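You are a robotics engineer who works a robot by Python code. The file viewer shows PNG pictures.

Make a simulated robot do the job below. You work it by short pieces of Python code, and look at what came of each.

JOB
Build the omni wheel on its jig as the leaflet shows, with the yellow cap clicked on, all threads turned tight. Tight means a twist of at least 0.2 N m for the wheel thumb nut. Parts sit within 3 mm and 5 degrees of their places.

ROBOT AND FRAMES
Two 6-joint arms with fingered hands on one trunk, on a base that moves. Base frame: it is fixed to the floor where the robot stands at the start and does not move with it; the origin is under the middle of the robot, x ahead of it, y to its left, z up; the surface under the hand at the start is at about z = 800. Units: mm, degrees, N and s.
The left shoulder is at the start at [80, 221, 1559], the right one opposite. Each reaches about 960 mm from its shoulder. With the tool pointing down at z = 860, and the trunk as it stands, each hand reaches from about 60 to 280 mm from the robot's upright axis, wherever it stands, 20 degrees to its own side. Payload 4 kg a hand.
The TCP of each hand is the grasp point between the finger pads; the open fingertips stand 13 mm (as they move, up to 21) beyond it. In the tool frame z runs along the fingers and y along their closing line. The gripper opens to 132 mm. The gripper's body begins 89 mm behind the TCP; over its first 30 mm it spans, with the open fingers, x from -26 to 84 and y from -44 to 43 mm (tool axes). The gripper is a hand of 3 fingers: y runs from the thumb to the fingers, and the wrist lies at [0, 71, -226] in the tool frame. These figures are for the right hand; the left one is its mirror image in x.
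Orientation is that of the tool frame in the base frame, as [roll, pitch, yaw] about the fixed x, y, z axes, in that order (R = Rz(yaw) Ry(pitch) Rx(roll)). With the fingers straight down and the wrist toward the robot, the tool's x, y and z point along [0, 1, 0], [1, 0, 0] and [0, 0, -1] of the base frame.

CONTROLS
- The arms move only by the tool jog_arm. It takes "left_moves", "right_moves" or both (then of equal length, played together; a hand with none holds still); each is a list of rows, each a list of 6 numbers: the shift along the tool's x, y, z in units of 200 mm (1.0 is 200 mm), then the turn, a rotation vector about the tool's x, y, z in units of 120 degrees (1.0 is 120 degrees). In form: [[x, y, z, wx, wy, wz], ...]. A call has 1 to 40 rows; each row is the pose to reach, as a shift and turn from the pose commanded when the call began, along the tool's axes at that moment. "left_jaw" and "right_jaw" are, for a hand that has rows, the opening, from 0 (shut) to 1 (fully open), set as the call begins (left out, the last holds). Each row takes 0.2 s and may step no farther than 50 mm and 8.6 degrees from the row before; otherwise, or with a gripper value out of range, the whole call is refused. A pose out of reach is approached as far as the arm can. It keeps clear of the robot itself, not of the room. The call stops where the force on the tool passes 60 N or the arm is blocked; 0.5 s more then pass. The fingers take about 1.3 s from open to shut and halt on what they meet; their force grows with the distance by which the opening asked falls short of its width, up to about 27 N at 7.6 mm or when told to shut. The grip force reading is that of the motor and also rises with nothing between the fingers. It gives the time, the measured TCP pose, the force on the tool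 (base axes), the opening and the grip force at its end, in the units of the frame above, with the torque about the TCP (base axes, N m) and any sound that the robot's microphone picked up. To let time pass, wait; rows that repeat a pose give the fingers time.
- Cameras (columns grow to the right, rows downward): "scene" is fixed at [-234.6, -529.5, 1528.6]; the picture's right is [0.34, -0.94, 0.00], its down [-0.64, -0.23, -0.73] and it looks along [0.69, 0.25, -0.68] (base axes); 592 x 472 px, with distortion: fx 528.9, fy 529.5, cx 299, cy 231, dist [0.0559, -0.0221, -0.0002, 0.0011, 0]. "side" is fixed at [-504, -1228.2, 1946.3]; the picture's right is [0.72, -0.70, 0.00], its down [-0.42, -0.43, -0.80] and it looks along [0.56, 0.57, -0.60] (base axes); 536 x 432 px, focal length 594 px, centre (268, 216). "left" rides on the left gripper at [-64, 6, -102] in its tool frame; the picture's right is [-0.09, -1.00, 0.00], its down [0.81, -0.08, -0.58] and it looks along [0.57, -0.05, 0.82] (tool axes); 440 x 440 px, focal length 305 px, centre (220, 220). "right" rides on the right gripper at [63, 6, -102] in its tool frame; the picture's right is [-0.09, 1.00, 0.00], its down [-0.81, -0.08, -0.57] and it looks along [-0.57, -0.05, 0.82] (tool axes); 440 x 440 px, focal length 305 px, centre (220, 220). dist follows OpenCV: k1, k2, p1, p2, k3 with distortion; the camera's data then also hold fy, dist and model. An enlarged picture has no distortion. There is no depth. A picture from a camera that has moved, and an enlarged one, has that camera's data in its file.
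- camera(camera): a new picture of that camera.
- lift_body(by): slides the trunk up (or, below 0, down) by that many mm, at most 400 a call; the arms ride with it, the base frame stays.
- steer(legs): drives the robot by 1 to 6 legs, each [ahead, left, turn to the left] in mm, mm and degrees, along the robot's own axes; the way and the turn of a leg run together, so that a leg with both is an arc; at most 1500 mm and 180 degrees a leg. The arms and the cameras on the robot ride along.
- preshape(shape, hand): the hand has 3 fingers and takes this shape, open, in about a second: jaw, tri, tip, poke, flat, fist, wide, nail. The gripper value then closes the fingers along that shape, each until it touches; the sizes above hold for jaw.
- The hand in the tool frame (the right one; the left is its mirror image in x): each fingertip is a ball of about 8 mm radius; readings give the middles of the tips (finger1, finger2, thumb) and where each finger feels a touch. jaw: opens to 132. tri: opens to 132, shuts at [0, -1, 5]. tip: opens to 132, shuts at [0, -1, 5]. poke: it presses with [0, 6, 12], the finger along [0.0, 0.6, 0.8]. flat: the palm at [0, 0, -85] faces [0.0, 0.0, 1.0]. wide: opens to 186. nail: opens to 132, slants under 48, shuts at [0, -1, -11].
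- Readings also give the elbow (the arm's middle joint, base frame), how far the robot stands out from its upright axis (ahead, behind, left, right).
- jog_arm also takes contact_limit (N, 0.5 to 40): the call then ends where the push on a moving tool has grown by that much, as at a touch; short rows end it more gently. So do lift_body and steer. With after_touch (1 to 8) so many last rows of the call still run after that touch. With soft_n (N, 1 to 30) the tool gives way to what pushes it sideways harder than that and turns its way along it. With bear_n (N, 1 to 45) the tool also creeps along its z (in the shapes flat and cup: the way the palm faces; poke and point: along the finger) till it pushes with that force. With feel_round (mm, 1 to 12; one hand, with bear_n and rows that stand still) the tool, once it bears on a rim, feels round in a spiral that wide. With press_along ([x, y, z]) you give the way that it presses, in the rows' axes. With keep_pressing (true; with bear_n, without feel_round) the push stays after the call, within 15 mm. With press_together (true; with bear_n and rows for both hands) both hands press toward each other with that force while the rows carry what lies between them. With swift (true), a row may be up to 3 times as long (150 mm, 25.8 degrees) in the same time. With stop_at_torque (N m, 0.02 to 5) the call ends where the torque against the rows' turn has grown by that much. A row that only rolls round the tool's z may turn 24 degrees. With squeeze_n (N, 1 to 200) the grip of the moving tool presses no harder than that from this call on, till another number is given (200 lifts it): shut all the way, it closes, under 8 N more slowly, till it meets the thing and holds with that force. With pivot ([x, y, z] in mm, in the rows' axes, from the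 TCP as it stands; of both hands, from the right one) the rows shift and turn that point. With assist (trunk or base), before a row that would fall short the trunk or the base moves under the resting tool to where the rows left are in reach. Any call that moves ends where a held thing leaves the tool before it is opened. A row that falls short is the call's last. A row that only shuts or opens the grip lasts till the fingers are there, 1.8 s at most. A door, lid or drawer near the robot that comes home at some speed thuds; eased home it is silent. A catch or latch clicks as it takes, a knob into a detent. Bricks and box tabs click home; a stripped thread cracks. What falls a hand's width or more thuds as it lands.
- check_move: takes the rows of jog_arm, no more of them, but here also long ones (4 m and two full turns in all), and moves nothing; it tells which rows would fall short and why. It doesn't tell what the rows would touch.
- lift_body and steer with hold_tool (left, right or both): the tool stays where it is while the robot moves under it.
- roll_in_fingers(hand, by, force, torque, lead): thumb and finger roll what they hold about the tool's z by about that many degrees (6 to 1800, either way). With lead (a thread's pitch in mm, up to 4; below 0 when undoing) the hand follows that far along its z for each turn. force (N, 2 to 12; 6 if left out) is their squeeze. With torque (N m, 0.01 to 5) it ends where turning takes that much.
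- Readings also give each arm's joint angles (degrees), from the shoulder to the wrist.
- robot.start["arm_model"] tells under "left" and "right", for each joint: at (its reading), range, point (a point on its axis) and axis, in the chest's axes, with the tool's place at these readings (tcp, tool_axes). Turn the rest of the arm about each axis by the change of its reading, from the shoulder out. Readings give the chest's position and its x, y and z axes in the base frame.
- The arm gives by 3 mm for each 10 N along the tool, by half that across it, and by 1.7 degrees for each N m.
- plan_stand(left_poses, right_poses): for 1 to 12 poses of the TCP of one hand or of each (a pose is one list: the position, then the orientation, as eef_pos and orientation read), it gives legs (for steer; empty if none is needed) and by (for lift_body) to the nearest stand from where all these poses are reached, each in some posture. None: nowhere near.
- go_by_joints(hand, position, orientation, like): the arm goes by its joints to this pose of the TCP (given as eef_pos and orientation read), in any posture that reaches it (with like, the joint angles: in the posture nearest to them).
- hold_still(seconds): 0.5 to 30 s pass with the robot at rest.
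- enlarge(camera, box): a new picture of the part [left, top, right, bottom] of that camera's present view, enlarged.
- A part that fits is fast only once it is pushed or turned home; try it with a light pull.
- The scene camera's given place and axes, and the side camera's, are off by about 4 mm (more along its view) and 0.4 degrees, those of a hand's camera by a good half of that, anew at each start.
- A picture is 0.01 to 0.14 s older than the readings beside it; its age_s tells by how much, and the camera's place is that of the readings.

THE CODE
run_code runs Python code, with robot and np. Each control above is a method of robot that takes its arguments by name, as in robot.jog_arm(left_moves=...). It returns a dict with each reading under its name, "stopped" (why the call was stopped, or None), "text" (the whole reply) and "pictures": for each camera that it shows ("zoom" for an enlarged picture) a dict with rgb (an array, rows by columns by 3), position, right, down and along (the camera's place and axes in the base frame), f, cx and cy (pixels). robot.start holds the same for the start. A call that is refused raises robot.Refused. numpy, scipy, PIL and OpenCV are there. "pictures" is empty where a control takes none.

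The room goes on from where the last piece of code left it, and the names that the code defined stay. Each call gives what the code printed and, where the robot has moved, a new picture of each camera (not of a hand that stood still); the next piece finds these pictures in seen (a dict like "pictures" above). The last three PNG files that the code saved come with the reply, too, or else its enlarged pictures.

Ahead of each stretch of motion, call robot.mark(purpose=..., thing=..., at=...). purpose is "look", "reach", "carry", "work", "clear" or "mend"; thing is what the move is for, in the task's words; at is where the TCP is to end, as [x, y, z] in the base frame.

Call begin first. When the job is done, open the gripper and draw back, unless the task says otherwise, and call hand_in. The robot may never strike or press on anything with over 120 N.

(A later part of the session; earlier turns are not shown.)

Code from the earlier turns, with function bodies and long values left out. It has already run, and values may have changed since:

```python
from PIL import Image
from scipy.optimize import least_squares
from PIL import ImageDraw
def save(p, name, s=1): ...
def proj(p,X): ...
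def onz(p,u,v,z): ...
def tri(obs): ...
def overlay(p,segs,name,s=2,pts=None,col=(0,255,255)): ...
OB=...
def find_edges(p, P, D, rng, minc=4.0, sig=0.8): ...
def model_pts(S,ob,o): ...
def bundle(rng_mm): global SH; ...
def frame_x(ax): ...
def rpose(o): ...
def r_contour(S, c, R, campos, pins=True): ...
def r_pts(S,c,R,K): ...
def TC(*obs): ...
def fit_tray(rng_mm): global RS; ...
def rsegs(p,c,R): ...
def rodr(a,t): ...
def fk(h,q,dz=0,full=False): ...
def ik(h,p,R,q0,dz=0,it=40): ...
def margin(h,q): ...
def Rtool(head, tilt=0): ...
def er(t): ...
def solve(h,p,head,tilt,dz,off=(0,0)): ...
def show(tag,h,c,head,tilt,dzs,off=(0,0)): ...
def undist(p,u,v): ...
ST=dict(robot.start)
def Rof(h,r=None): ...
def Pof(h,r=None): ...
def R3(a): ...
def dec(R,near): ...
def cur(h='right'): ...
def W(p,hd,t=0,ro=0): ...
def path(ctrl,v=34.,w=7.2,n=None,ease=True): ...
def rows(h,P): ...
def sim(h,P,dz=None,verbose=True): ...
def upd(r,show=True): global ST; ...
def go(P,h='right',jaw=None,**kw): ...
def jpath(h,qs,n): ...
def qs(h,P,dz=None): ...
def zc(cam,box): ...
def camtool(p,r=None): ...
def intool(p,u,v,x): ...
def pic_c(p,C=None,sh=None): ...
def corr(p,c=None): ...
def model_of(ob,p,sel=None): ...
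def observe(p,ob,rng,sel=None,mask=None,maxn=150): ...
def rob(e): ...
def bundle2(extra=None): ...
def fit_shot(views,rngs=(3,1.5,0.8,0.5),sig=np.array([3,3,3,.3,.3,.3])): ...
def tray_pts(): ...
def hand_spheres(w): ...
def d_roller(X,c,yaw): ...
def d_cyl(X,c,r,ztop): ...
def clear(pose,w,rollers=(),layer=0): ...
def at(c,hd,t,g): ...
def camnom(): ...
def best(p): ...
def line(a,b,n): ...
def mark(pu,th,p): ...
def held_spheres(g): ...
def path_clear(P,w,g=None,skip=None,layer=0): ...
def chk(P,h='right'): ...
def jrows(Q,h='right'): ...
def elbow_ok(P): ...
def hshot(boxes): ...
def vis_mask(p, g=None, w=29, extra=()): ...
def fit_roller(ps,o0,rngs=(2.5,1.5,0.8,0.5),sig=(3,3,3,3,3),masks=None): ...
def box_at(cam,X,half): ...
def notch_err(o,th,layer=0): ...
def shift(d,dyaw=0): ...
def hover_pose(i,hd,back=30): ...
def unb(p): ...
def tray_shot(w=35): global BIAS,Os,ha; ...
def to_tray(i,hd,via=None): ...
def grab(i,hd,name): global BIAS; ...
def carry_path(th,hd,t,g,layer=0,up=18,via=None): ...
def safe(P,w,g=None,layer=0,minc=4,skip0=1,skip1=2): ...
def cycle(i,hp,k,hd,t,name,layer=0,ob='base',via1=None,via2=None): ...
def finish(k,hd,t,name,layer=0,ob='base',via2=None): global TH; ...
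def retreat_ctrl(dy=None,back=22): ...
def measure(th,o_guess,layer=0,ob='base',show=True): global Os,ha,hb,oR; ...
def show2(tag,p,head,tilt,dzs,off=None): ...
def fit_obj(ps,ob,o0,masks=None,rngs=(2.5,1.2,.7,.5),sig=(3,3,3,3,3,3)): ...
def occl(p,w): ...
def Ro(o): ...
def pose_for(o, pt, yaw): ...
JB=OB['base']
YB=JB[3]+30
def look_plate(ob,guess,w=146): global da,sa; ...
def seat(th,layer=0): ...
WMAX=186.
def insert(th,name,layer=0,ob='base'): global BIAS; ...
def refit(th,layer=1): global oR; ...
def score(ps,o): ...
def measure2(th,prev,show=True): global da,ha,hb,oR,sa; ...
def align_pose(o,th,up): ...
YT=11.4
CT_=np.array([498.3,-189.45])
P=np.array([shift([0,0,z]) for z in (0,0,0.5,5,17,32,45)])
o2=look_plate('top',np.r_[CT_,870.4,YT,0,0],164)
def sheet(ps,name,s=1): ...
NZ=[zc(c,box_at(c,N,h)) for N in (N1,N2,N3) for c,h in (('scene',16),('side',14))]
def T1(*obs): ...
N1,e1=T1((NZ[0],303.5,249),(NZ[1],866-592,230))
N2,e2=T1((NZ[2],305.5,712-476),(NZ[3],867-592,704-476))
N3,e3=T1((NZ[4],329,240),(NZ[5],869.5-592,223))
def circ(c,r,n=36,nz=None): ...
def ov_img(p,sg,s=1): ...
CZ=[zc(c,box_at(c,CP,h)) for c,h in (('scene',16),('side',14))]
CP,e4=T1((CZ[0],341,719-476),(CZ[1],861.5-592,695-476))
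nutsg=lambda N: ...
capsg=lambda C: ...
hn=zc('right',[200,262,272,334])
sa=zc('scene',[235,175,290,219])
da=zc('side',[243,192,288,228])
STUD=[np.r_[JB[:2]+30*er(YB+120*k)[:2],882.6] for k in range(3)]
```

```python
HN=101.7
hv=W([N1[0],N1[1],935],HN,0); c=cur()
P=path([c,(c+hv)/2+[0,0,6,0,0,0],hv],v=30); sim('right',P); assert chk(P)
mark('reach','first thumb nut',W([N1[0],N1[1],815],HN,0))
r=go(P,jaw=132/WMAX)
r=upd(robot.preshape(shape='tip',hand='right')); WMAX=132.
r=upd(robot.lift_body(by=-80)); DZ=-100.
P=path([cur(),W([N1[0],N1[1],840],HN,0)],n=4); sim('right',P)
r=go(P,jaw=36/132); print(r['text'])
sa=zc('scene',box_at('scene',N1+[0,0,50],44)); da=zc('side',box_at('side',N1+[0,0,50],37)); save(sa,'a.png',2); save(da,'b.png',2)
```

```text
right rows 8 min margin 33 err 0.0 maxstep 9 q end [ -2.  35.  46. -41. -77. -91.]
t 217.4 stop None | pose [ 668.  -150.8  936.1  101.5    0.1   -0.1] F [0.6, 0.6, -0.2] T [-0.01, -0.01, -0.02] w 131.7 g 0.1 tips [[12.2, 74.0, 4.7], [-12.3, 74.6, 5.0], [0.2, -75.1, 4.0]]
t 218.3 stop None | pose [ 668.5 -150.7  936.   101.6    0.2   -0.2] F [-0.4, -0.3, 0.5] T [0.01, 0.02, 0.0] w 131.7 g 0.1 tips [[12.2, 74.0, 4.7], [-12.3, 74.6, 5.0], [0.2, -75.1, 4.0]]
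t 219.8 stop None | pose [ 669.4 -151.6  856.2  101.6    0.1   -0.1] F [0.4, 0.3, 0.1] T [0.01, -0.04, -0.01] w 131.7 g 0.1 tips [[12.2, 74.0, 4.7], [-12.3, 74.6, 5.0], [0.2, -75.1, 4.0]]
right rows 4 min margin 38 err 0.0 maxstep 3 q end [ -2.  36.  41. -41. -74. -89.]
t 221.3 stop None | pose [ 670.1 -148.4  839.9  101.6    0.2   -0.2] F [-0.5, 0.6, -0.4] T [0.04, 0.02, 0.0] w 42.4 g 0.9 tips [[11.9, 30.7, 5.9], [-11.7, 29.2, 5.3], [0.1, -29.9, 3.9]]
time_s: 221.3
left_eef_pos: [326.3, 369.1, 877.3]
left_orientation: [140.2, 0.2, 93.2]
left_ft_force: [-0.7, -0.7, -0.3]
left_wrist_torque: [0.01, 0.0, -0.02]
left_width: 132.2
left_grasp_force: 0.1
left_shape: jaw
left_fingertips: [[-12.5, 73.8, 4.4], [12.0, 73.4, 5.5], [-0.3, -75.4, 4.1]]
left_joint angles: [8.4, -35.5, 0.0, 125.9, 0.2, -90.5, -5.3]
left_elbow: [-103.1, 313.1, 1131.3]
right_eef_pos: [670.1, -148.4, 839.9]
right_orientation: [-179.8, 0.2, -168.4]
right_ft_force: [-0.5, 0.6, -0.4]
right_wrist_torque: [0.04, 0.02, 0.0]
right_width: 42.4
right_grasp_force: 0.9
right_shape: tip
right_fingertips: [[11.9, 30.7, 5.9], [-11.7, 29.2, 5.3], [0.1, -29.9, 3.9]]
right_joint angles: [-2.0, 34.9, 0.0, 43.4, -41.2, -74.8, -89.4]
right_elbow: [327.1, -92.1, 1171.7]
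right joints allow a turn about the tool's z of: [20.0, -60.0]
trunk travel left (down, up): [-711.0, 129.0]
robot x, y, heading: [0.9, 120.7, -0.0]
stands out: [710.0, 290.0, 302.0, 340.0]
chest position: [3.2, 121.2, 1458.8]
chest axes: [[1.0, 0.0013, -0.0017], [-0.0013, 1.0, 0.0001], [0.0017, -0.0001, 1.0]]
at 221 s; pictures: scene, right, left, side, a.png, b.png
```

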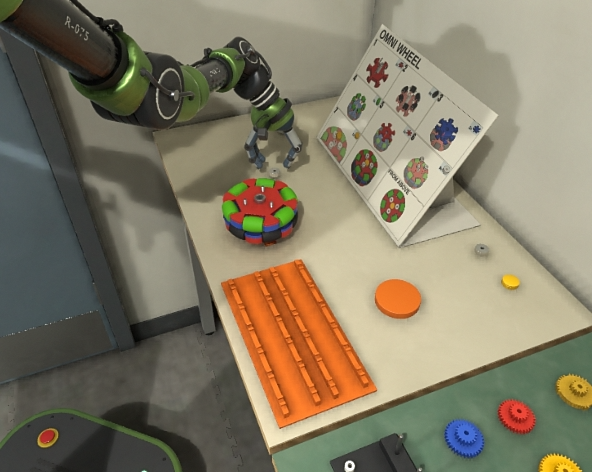

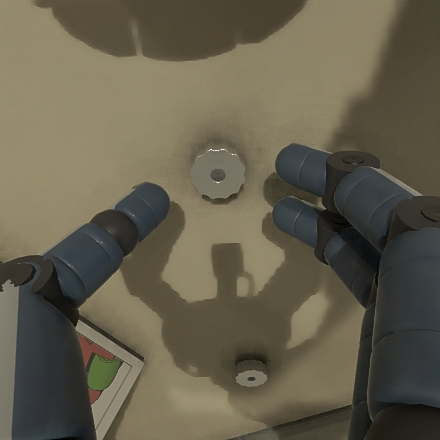

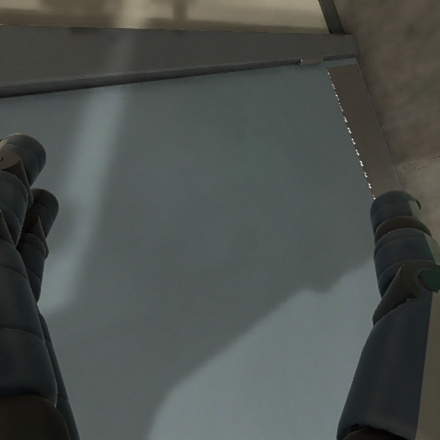

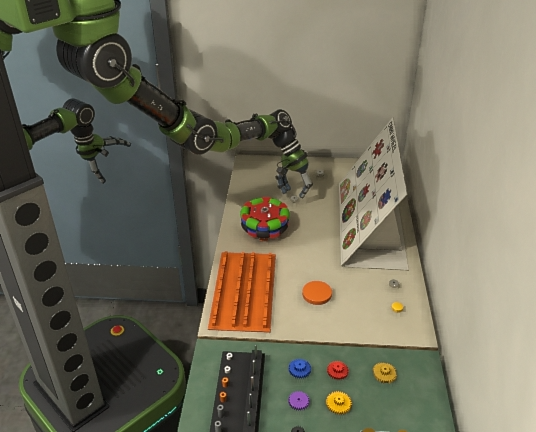

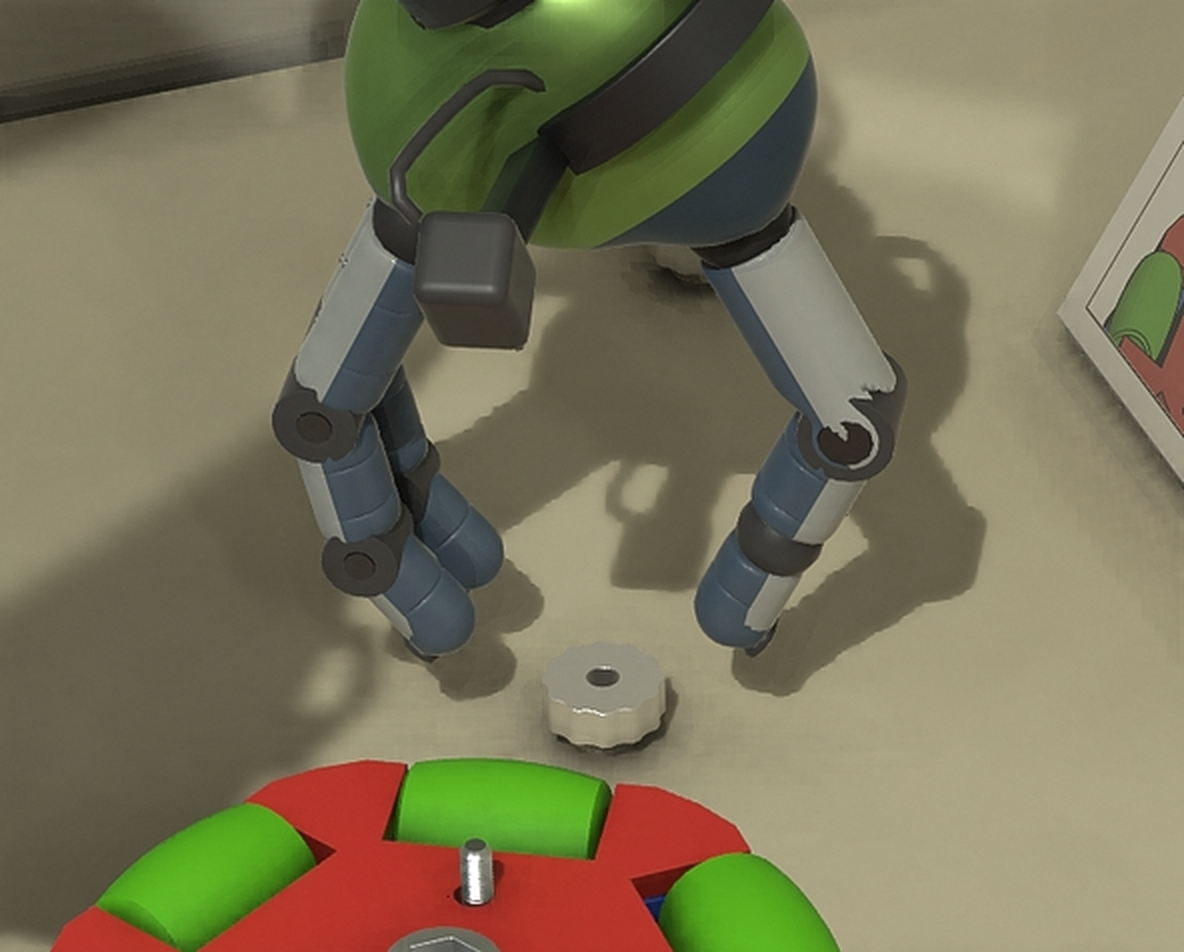

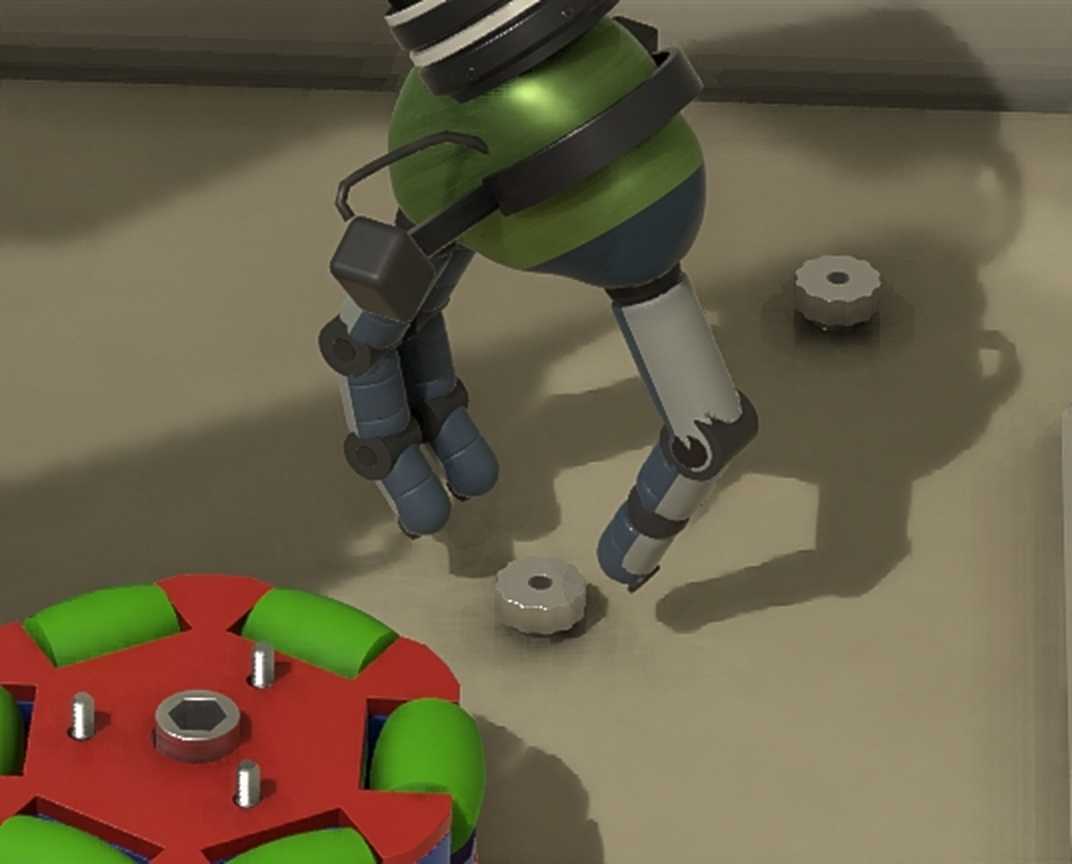

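```python
print(cur())
print({k:v for k,v in ST.items() if k not in ('text','pictures')} if isinstance(ST,dict) else ST)
```

```text
[ 670.1 -148.4  839.9  101.6    0.2   -0.2]
{'stopped': None, 'time_s': 221.3, 'left_eef_pos': [326.3, 369.1, 877.3], 'left_orientation': [140.2, 0.2, 93.2], 'left_ft_force': [-0.7, -0.7, -0.3], 'left_wrist_torque': [0.01, 0.0, -0.02], 'left_width': 132.2, 'left_grasp_force': 0.1, 'left_shape': 'jaw', 'left_fingertips': [[-12.5, 73.8, 4.4], [12.0, 73.4, 5.5], [-0.3, -75.4, 4.1]], 'left_joint angles': [8.4, -35.5, 0.0, 125.9, 0.2, -90.5, -5.3], 'left_elbow': [-103.1, 313.1, 1131.3], 'right_eef_pos': [670.1, -148.4, 839.9], 'right_orientation': [-179.8, 0.2, -168.4], 'right_ft_force': [-0.5, 0.6, -0.4], 'right_wrist_torque': [0.04, 0.02, 0.0], 'right_width': 42.4, 'right_grasp_force': 0.9, 'right_shape': 'tip', 'right_fingertips': [[11.9, 30.7, 5.9], [-11.7, 29.2, 5.3], [0.1, -29.9, 3.9]], 'right_joint angles': [-2.0, 34.9, 0.0, 43.4, -41.2, -74.8, -89.4], 'right_elbow': [327.1, -92.1, 1171.7], 'trunk travel left (down, up)': [-711.0, 129.0], 'robot x, y, heading': [0.9, 120.7, -0.0], 'stands out': [710.0, 290.0, 302.0, 340.0], 'chest position': [3.2, 121.2, 1458.8], 'chest axes': [[1.0, 0.0013, -0.0017], [-0.0013, 1.0, 0.0001], [0.0017, -0.0001, 1.0]], 'arm_model': {'left': {'at': [-28.21, 43.51, 0.0, 36.15, 19.48, -114.68, 30.79], 'range': [[-107.0, 107.0], [-66.0, 124.0], [0.0, 0.0], [2.0, 147.0], [-164.0, 164.0], [-115.0, 115.0], [-172.0, 172.0]], 'point': [[74.2, 222.2, 103.8], [74.6, 222.1, 0.2], [143.1, 185.5, -81.1], [327.2, 86.9, -244.6], [416.3, 39.2, -301.3], [618.0, -69.0, -342.2], [573.4, -69.0, -396.1]], 'axis': [[-0.0035, 0.0008, 1.0], [-0.4726, -0.8813, -0.0009], [0.0, 0.0, 0.0], [-0.4726, -0.8813, -0.0009], [-0.8675, 0.4651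, 0.1762], [-0.3939, -0.8588, 0.3275], [0.6382, 0.0008, 0.7699]], 'slides': [False, False, False, False, False, False, False], 'tcp': [548.7, -69.2, -568.3], 'tool_axes': [[-0.0003, 1.0, -0.0009], [1.0, 0.0003, 0.006], [0.006, -0.0009, -1.0]]}, 'right': {'at': [0.0, 38.75, 0.0, 37.29, 0.0, -115.91, 0.01], 'range': [[-107.0, 107.0], [-66.0, 124.0], [0.0, 0.0], [2.0, 147.0], [-164.0, 164.0], [-115.0, 115.0], [-172.0, 172.0]], 'point': [[74.2, -219.4, 104.2], [74.6, -219.5, 0.6], [145.3, -219.6, -86.9], [339.8, -219.7, -267.2], [437.1, -219.8, -330.1], [663.0, -219.8, -385.4], [618.3, -219.9, -439.3]], 'axis': [[0.0035, -0.0008, -1.0], [0.0, -1.0, 0.0008], [0.0, 0.0, 0.0], [0.0, -1.0, 0.0008], [0.9713, -0.0002, -0.2378], [0.0, -1.0, 0.0009], [-0.6383, -0.0007, -0.7698]], 'slides': [False, False, False, False, False, False, False], 'tcp': [593.6, -220.1, -611.4], 'tool_axes': [[0.0001, 1.0, -0.0009], [1.0, -0.0001, 0.0058], [0.0058, -0.0009, -1.0]]}}, "left joints allow a turn about the tool's z of": [160.0, -10.0], "right joints allow a turn about the tool's z of": [20.0, -60.0], 'left_mean force': [0.05, -0.03, -0.04], 'right_mean force': [0.02, 0.12, 0.91], 'right_touch': [[9.9, 70.2, -3.0], [-9.0, 69.9, -1.8], [1.3, -74.9, -3.4]], 'stopped in row 10 (right hand)': "the force on the tool changed by as much as was asked; the commanded pose now lies on the row's line, as far along as the tool got", 'stopped in row 4 (right hand)': "the force on the tool changed by as much as was asked; the commanded pose now lies on the row's line, as far along as the tool got"}
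at 221 s; pictures: none, as the robot has not moved
```

```python
r=robot.camera(camera='right'); p=r['pictures']['right']; print(r['text'][:600])
overlay(p,nutsg(N1),'a.png',s=2)
r=robot.camera(camera='scene'); save(r['pictures']['scene'],'b.png',s=2)
```

```text
taken
Traceback (most recent call last):
  File "code80", line 2, in <module>
    overlay(p,nutsg(N1),'a.png',s=2)
    ~~~~~~~^^^^^^^^^^^^^^^^^^^^^^^^^
  File "code13", line 38, in overlay
    im=Image.fromarray(p['rgb']).resize((p['rgb'].shape[1]*s,p['rgb'].shape[0]*s),Image.LANCZOS); d=ImageDraw.Draw(im); q=corr(p)
                                                                                                                          ~~~~^^^
  File "code26", line 16, in corr
    def corr(p,c=None): return _corr(p,pic_c(p) if c is None else c)
                                       ~~~~~^^^
  File "code26", line 12, in pic_c
    c=(CAL if C is None else C)[p['cam']].copy()
                                ~^^^^^^^
KeyError: 'cam'
at 221 s; pictures: none, as the robot has not moved
```

```python
p,=hshot([[0,0,440,440]])
overlay(p,nutsg(N1),'a.png',s=2)
u=proj(corr(p),N1)[0]; print(u,p['rgb'].shape)
sa=zc('scene',box_at('scene',N1+[0,0,15],40)); overlay(sa,nutsg(N1),'b.png',s=2)
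da=zc('side',box_at('side',N1+[0,0,15],36)); overlay(da,nutsg(N1),'c.png',s=2)
```

```text
[220.72 176.28] (440, 440, 3)
at 221 s; pictures: a.png, b.png, c.png
```

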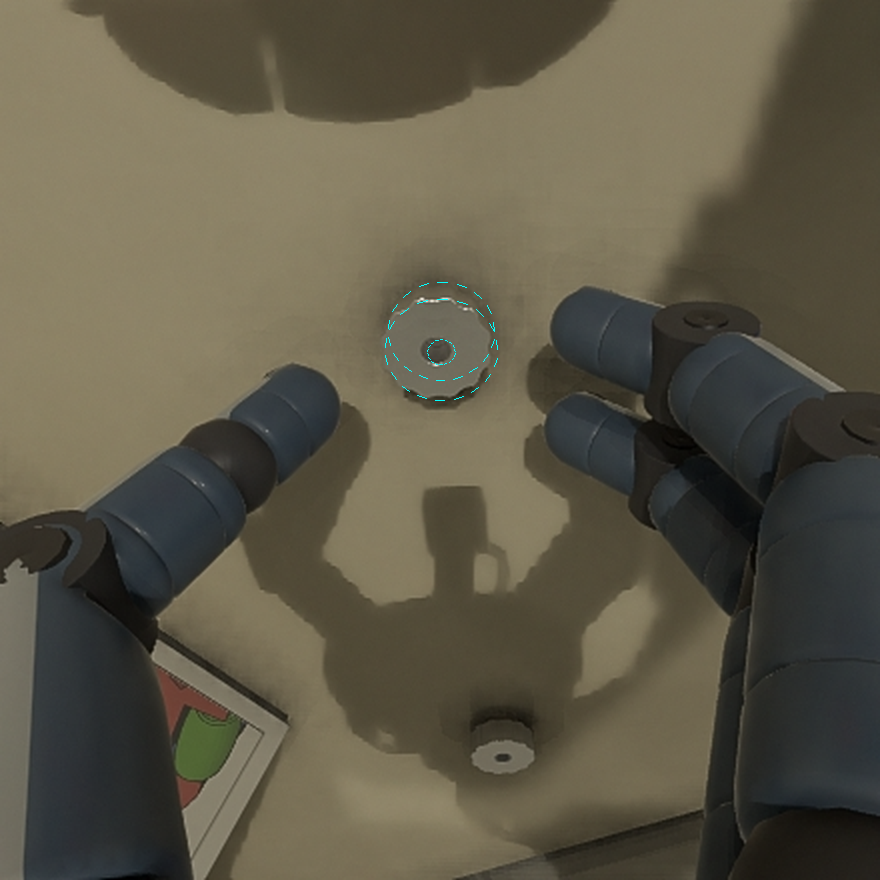

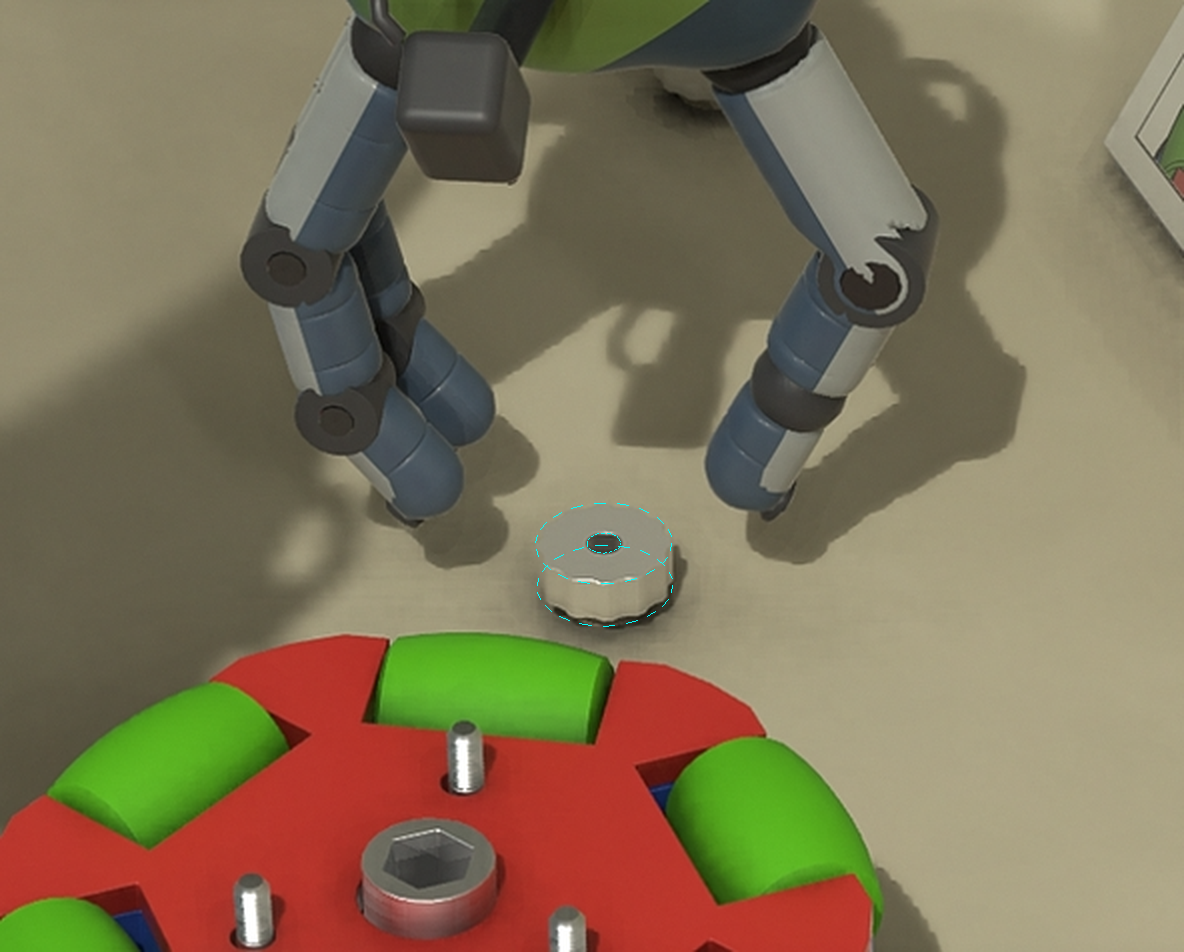

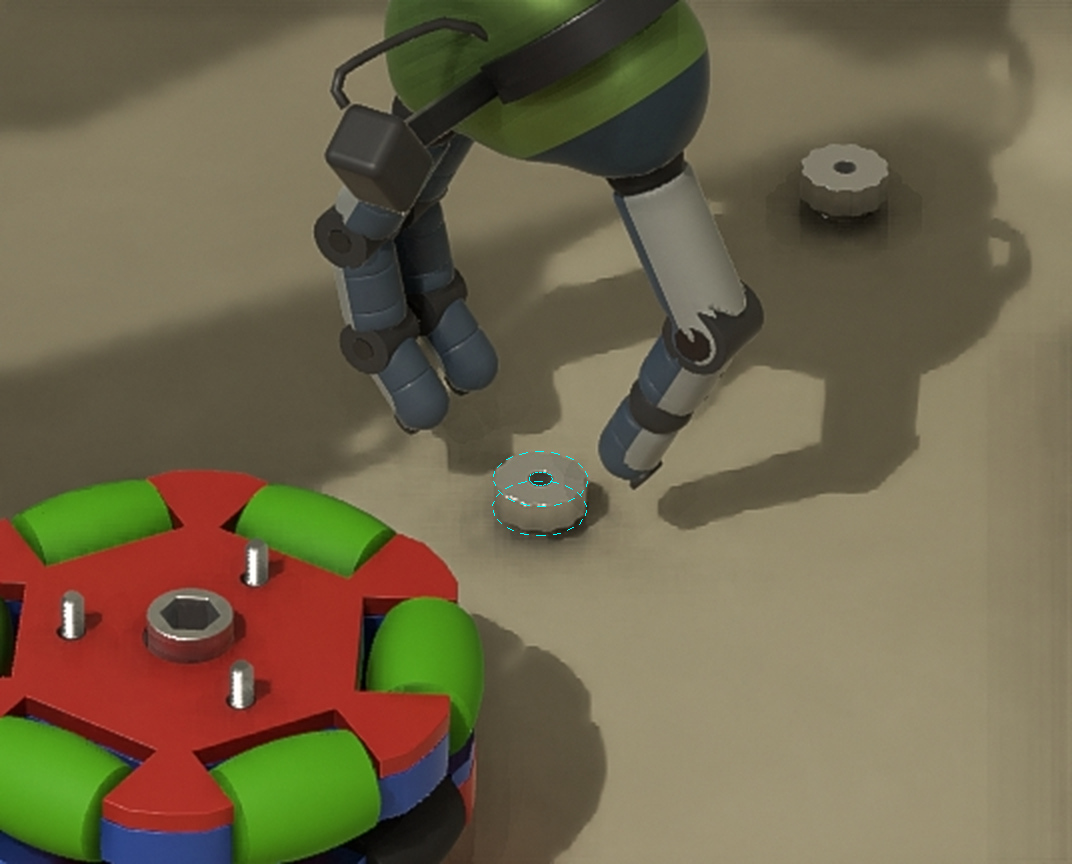

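```python
p,=hshot([[180,135,260,215]])
overlay(p,nutsg(N1),'a.png',s=2)
def fit_circ(p,c0,r,rngs=(1.5,0.8,0.5),ang=None,minc=3.):
    c=np.array(c0,float); a=np.radians(np.arange(0,360,5.) if ang is None else ang)
    U=np.stack([np.cos(a),np.sin(a),0*a],1); D=np.stack([-np.sin(a),np.cos(a),0*a],1); q=corr(p)
    for rg in rngs:
        sc=q['f']/((c-q['position'])@q['along'])
        ok,uv,nn=find_edges(p,c+r*U,D,max(1.5,rg*sc),minc=minc)
        f=lambda x: np.r_[((proj(q,np.r_[x[:2],c[2]]+x[2]*U[ok])-uv[ok])*nn[ok]).sum(1)/sc,(x[2]-r)*2]
        s=least_squares(f,np.r_[c[:2],r],loss='soft_l1',f_scale=0.15); c[:2]=s.x[:2]
    return c,s.x[2],ok.sum(),np.median(np.abs(s.fun))
g=onz(corr(p),*(np.array([(218-180),(175-135)])*440/80),N1[2]); print(g)
c,r_,n,e=fit_circ(p,g,3.2); print(c,r_,n,e)
print('in tool',p['Rt'].T@(c-p['tcp']), 'camtool',camtool(p)[0],camnom(), 'best',best(p))
overlay(p,nutsg(c),'a.png',s=2)
```

```text
[ 670.44 -151.16  814.1 ]
[ 670.65 -151.14  814.1 ] 3.4114619855744825 70 0.021748541814862327
in tool [ 0.11 -2.71 25.81] camtool [  63.56    4.09 -102.04] [  63.49    5.99 -102.63] best [ 670.42 -150.28  839.31]
at 221 s; pictures: a.png
```

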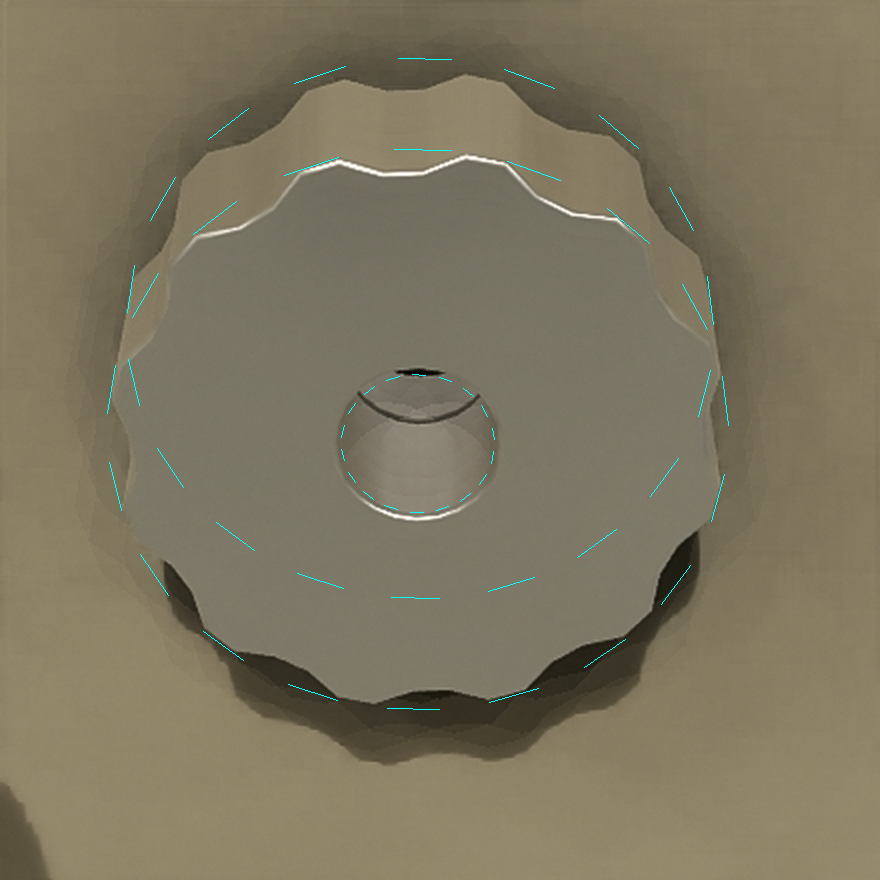

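```python
def seen_in_tool(p,c):
    q=corr(p); return p['Rt'].T@(c-p['position'])+camnom()
print(seen_in_tool(p,c))
c0=cur(); tgt=c0.copy(); tgt[:3]+=-2.7*er(101.6); tgt[2]=c0[2]-(839.4-815.6); tgt[3:]=[101.6,0,0]
mid=tgt.copy(); mid[2]=c0[2]-8
P=path([c0,mid,tgt],v=6)
mark('reach','first thumb nut',tgt)
go(P,contact_limit=3)
p,=hshot([[170,165,290,285]]); overlay(p,nutsg(N1),'a.png',s=2)
sa=zc('scene',box_at('scene',N1+[0,0,5],20)); overlay(sa,nutsg(N1),'b.png',s=2)
```

```text
[ 0.04 -0.8  25.21]
t 223.2 stop None | pose [ 671.3 -152.3  815.7  101.6   -0.4   -0. ] F [1.2, -0.2, 0.4] T [0.01, -0.01, -0.01] w 37.0 g 0.0 tips [[10.8, 25.8, 5.2], [-12.1, 25.6, 5.1], [0.1, -27.0, 4.1]]
at 223 s; pictures: scene, right, side, a.png, b.png
```

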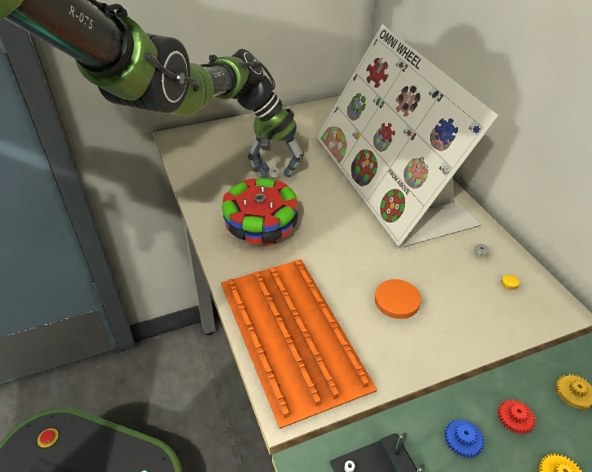

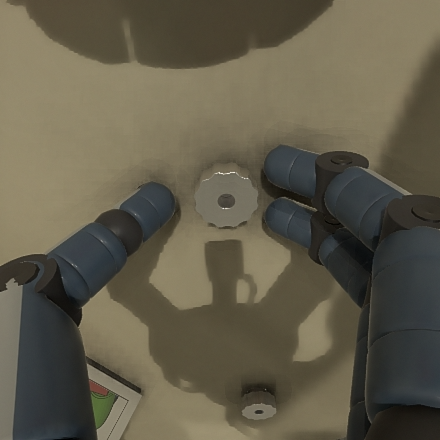

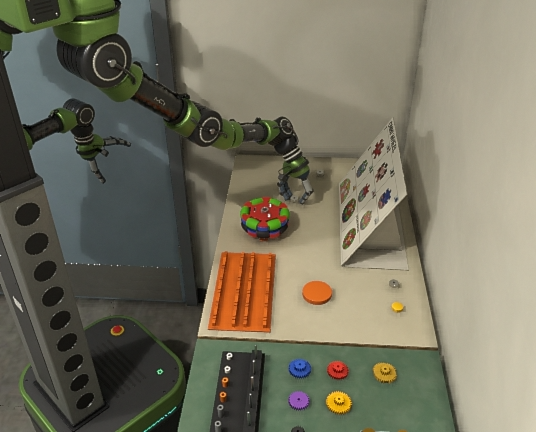

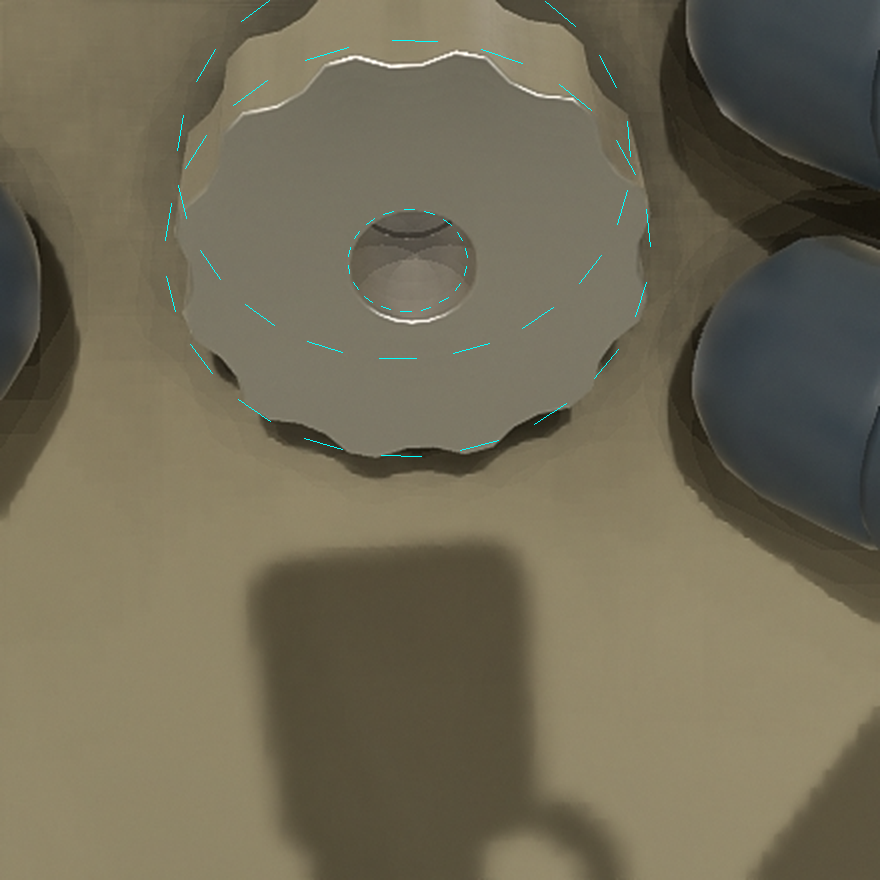

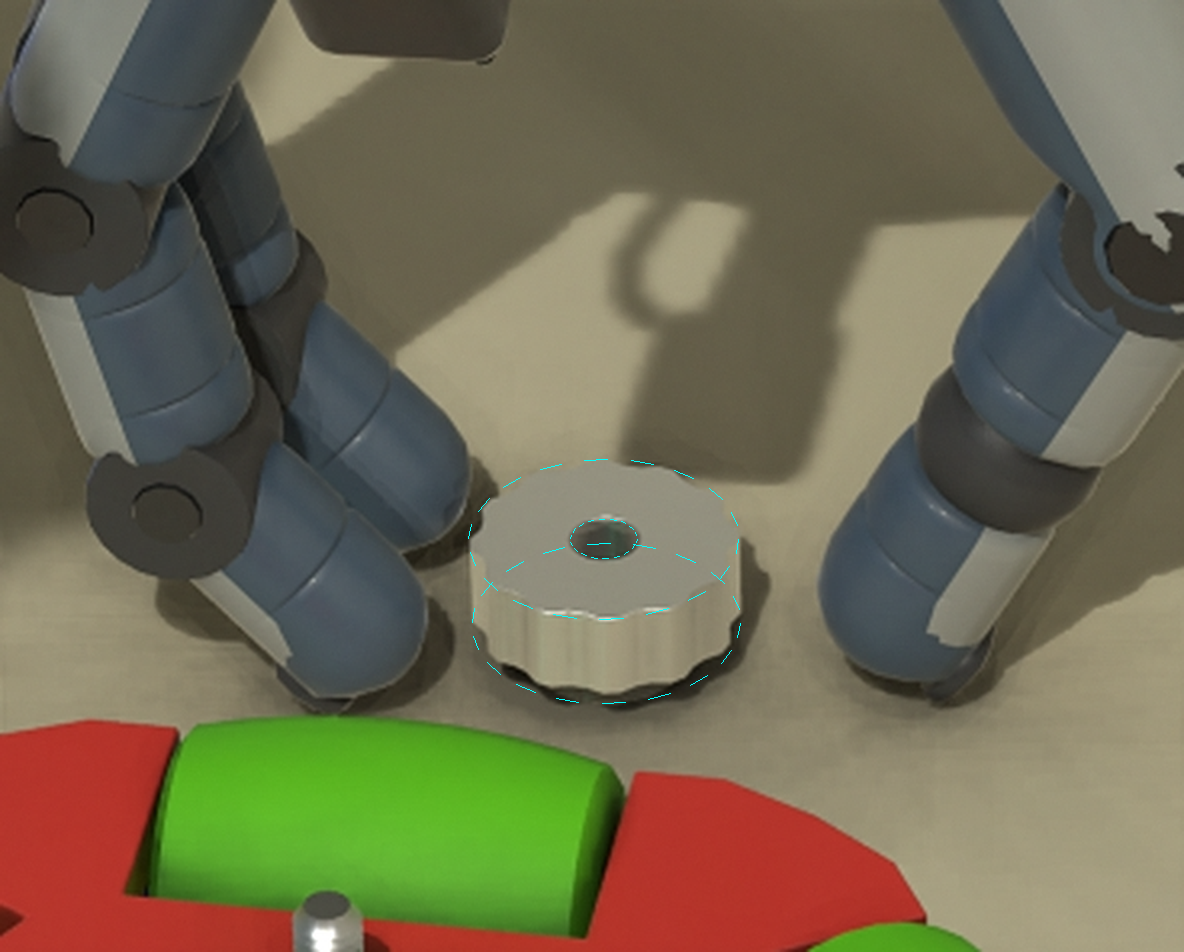

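```python
c,r_,n,e=fit_circ(p,N1,3.4); print(c,r_,n,e,seen_in_tool(p,c))
r=upd(robot.jog_arm(right_moves=[[0,0,0,0,0,0]],right_jaw=0.0,squeeze_n=6)); print(r['text'])
p,=hshot([[170,145,290,265]]); overlay(p,nutsg(N1),'a.png',s=2)
sa=zc('scene',box_at('scene',N1+[0,0,5],20)); overlay(sa,nutsg(N1),'b.png',s=2)
c,r_,n,e=fit_circ(p,N1,3.4,rngs=(2.5,1.5,.8,.5)); print(c,r_,n,e,seen_in_tool(p,c))
```

```text
[ 671.24 -149.49  814.1 ] 3.421001271212865 72 0.010396458271927523 [0.37 2.64 0.95]
t 224.7 stop None | pose [ 671.5 -152.4  815.9  101.6   -0.4   -0. ] F [-0.6, 0.4, 0.8] T [0.02, 0.02, 0.0] w 19.0 g 3.7 tips [[12.0, 18.2, 5.4], [-11.4, 19.0, 4.8], [-1.0, -17.6, 4.5]]
    ['right_touch: [[6.7, 14.1, 5.6], [-7.6, 14.2, 4.7], [-0.5, -10.1, 3.3]]']
time_s: 224.7
left_eef_pos: [326.3, 369.1, 877.2]
left_orientation: [140.2, 0.2, 93.2]
left_ft_force: [0.1, -0.2, 0.0]
left_mean force: [0.07, 0.05, 0.06]
left_wrist_torque: [0.0, 0.02, -0.02]
left_width: 132.2
left_grasp_force: 0.0
left_shape: jaw
left_fingertips: [[-12.5, 73.8, 4.4], [12.0, 73.4, 5.5], [-0.3, -75.4, 4.1]]
left_joint angles: [8.4, -35.5, 0.0, 125.9, 0.2, -90.5, -5.3]
left_elbow: [-103.1, 313.1, 1131.3]
right_eef_pos: [671.5, -152.4, 815.9]
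right_orientation: [179.6, 0.0, -168.4]
right_ft_force: [-0.6, 0.4, 0.8]
right_mean force: [0.08, -0.14, 0.01]
right_wrist_torque: [0.02, 0.02, 0.0]
right_width: 19.0
right_grasp_force: 3.7
right_shape: tip
right_fingertips: [[12.0, 18.2, 5.4], [-11.4, 19.0, 4.8], [-1.0, -17.6, 4.5]]
right_touch: [[6.7, 14.1, 5.6], [-7.6, 14.2, 4.7], [-0.5, -10.1, 3.3]]
right_joint angles: [-1.4, 38.7, 0.0, 32.4, -42.3, -69.1, -85.0]
right_elbow: [345.2, -93.1, 1187.9]
right joints allow a turn about the tool's z of: [10.0, -60.0]
trunk travel left (down, up): [-711.0, 129.0]
robot x, y, heading: [0.9, 120.7, -0.0]
stands out: [714.0, 290.0, 302.0, 337.0]
chest position: [3.2, 121.1, 1458.8]
chest axes: [[1.0, 0.0013, -0.0018], [-0.0013, 1.0, 0.0001], [0.0018, -0.0001, 1.0]]
[ 671.9  -149.31  814.1 ] 3.438281096723308 72 0.024353714620307686 [-0.12  2.72  1.16]
at 225 s; pictures: scene, right, side, a.png, b.png
```

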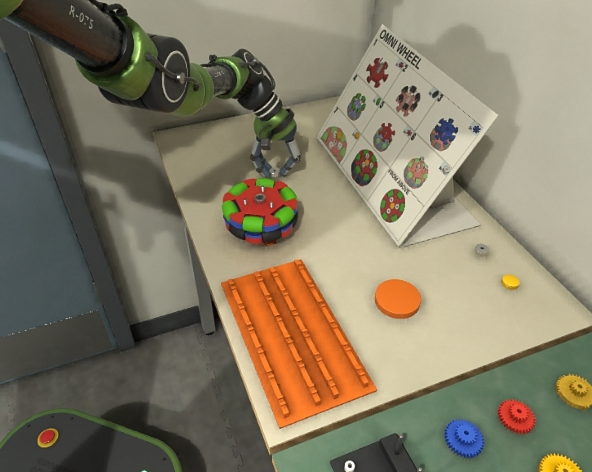

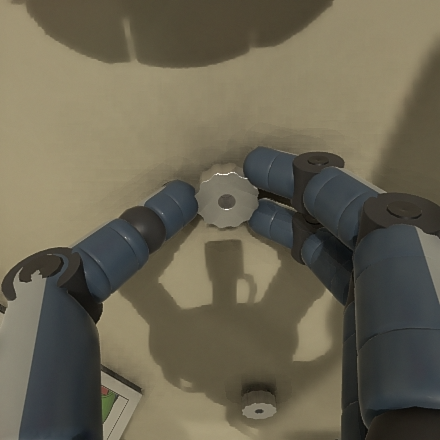

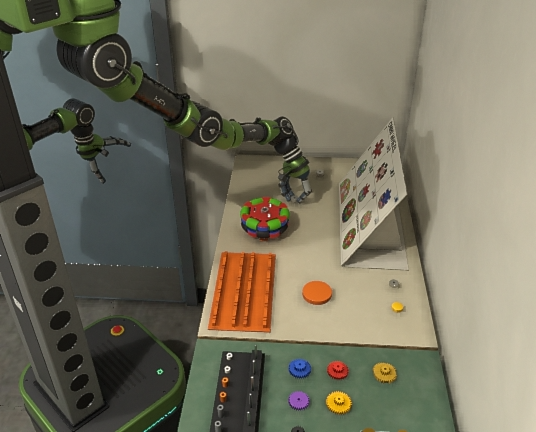

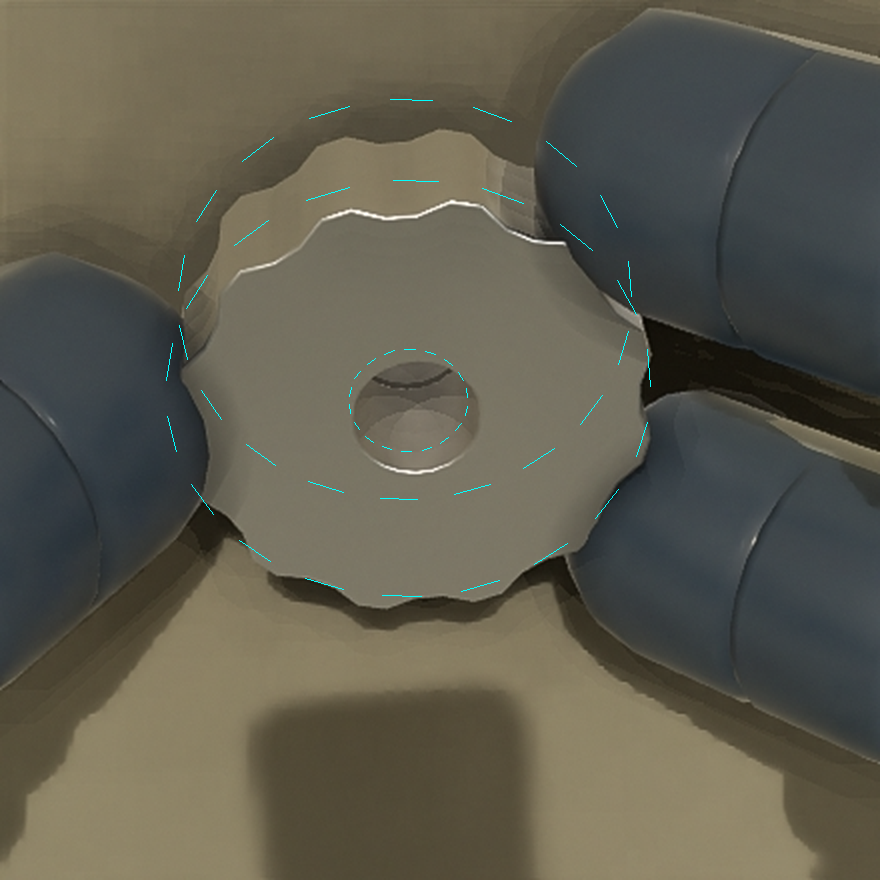

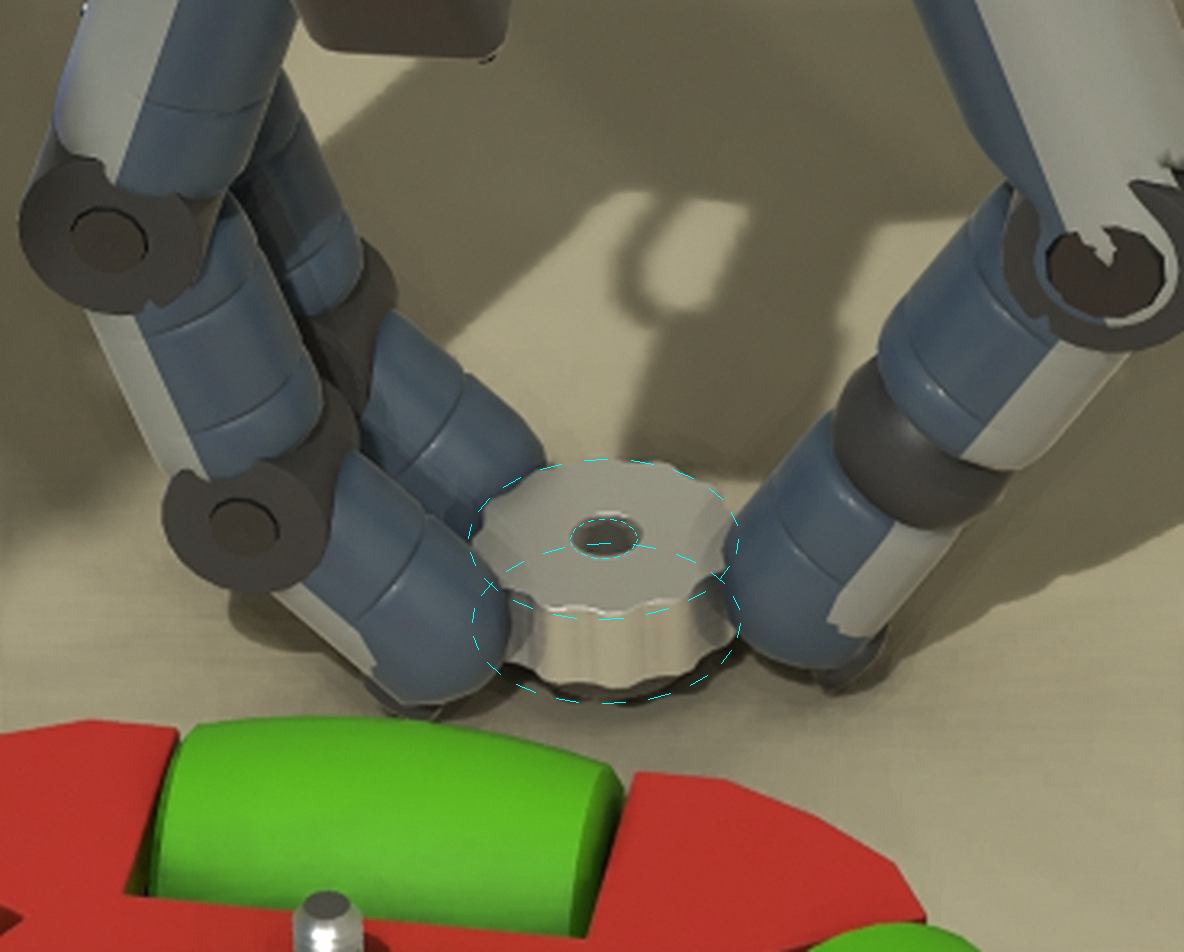

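```python
G=np.array([-0.1,2.7,1.2])
print(STUD)
A_=np.array(STUD[0]) if not isinstance(STUD,dict) else np.array(STUD['A'])
def tcp_for(top,hd,G): return np.array(top)-R3([hd,0,0])@G
hov=W(tcp_for(A_+[0,0,14+6],101.7,G),101.7,0); print(hov)
for hd in (60,75,90,101.7,120,140,160): show2('A %d'%hd,hov[:3]-[0,0,10],hd,0,[-100,-200])
c0=cur()
P=path([c0,W([c0[0],c0[1],880],101.7),W([c0[0]-25,c0[1]-6,935],101.7),W([hov[0]+10,hov[1]+2,935],101.7),W([hov[0],hov[1],918],101.7),hov],v=24)
print(P.round(1)); print(chk(P))
```

```text
[array([ 527.75, -183.49,  882.6 ]), array([ 478.43, -167.15,  882.6 ]), array([ 488.93, -218.03,  882.6 ])]
[ 528.2  -186.16  903.8   101.7     0.      0.  ]
A 60           |    2   15   81  -38 -113  -73 e  0 m  1 |    2   18   95  -44 -125  -85 e  0 m-10
A 75           |    2   13   85  -40 -105  -86 e  0 m  9 |    2   16   98  -44 -116  -97 e  0 m -1
A 90           |    2   10   89  -40  -96  -97 e  0 m 18 |    2   13  102  -42 -108 -108 e  0 m  6
A 101          |    2    8   92  -38  -89 -107 e  0 m 25 |    2   11  105  -39 -101 -117 e  0 m 13
A 120          |    3    4   96  -33  -78 -123 e  0 m 36 |    3    8  109  -32  -92 -132 e  0 m 22
A 140          |    5    2   99  -22  -68 -143 e  0 m 28 |    5    5  112  -21  -83 -150 e  0 m 21
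A 160          |    9    0  101   -7  -62 -168 e  0 m  3 |    9    4  114   -6  -79 -170 e  0 m  1
[[ 671.5 -152.4  822.6  101.6   -0.4   -0. ]
 [ 670.9 -152.5  838.1  101.6   -0.3   -0. ]
 [ 668.8 -153.1  860.3  101.7   -0.2   -0. ]
 [ 664.1 -154.2  882.   101.7   -0.1   -0. ]
 [ 655.  -156.3  902.1  101.7   -0.    -0. ]
 [ 640.  -159.9  917.9  101.7   -0.    -0. ]
 [ 620.5 -164.6  927.4  101.7    0.     0. ]
 [ 599.3 -169.6  932.1  101.7    0.     0. ]
 [ 577.7 -174.7  933.2  101.7    0.     0. ]
 [ 556.2 -179.8  931.2  101.7    0.     0. ]
 [ 536.  -184.4  923.6  101.7    0.     0. ]
 [ 528.7 -186.1  910.5  101.7    0.     0. ]
 [ 528.2 -186.2  903.8  101.7    0.     0. ]]
True
at 225 s; pictures: scene, side
```

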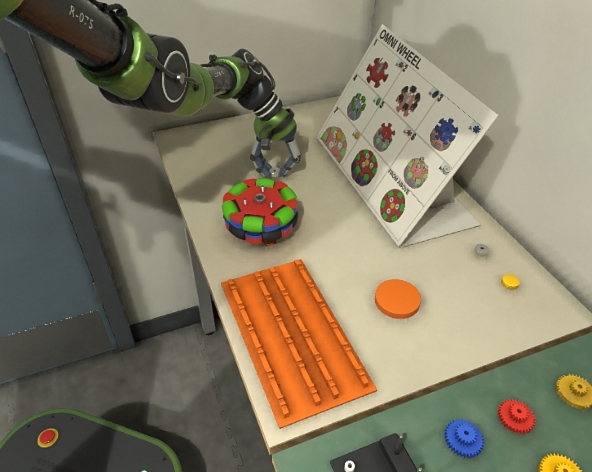

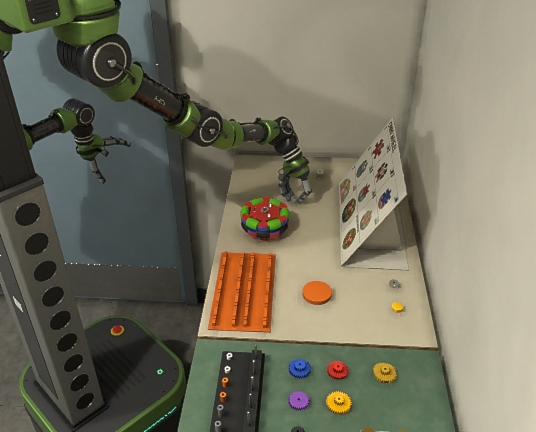

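```python
hov[2]+=1.5
P=path([c0,W([c0[0],c0[1],880],101.7),W([c0[0]-25,c0[1]-6,935],101.7),W([hov[0]+10,hov[1]+2,935],101.7),W([hov[0],hov[1],918],101.7),hov],v=24)
mark('carry','first thumb nut onto its stud',hov-[0,0,14,0,0,0])
go(P)
def nut_look(S,gz=None):
    global sa,da,p
    t=Pof('right')+Rof('right')@G
    sa=zc('scene',box_at('scene',S+[0,0,10],17)); da=zc('side',box_at('side',S+[0,0,10],36))
    p,=hshot([[150,125,310,285]])
    return t
t=nut_look(A_); print(t)
overlay(sa,nutsg(t)+circ(A_,3),'b.png'); overlay(da,nutsg(t)+circ(A_,3),'c.png'); overlay(p,nutsg(t)+circ(A_,3),'a.png')
```

```text
t 227.9 stop None | pose [ 528.4 -185.5  907.4  101.4    0.1    0.2] F [-0.1, 0.0, -0.5] T [-0.01, 0.0, 0.02] w 18.9 g 3.4 tips [[12.0, 18.2, 5.4], [-12.3, 18.1, 5.5], [-1.0, -17.6, 4.5]]
    ['right_touch: [[6.7, 12.4, 4.5], [-8.1, 13.3, 5.6], [0.0, -9.4, 3.6]]']
[ 527.96 -182.84  906.19]
at 228 s; pictures: scene, right, side, b.png, c.png, a.png
```

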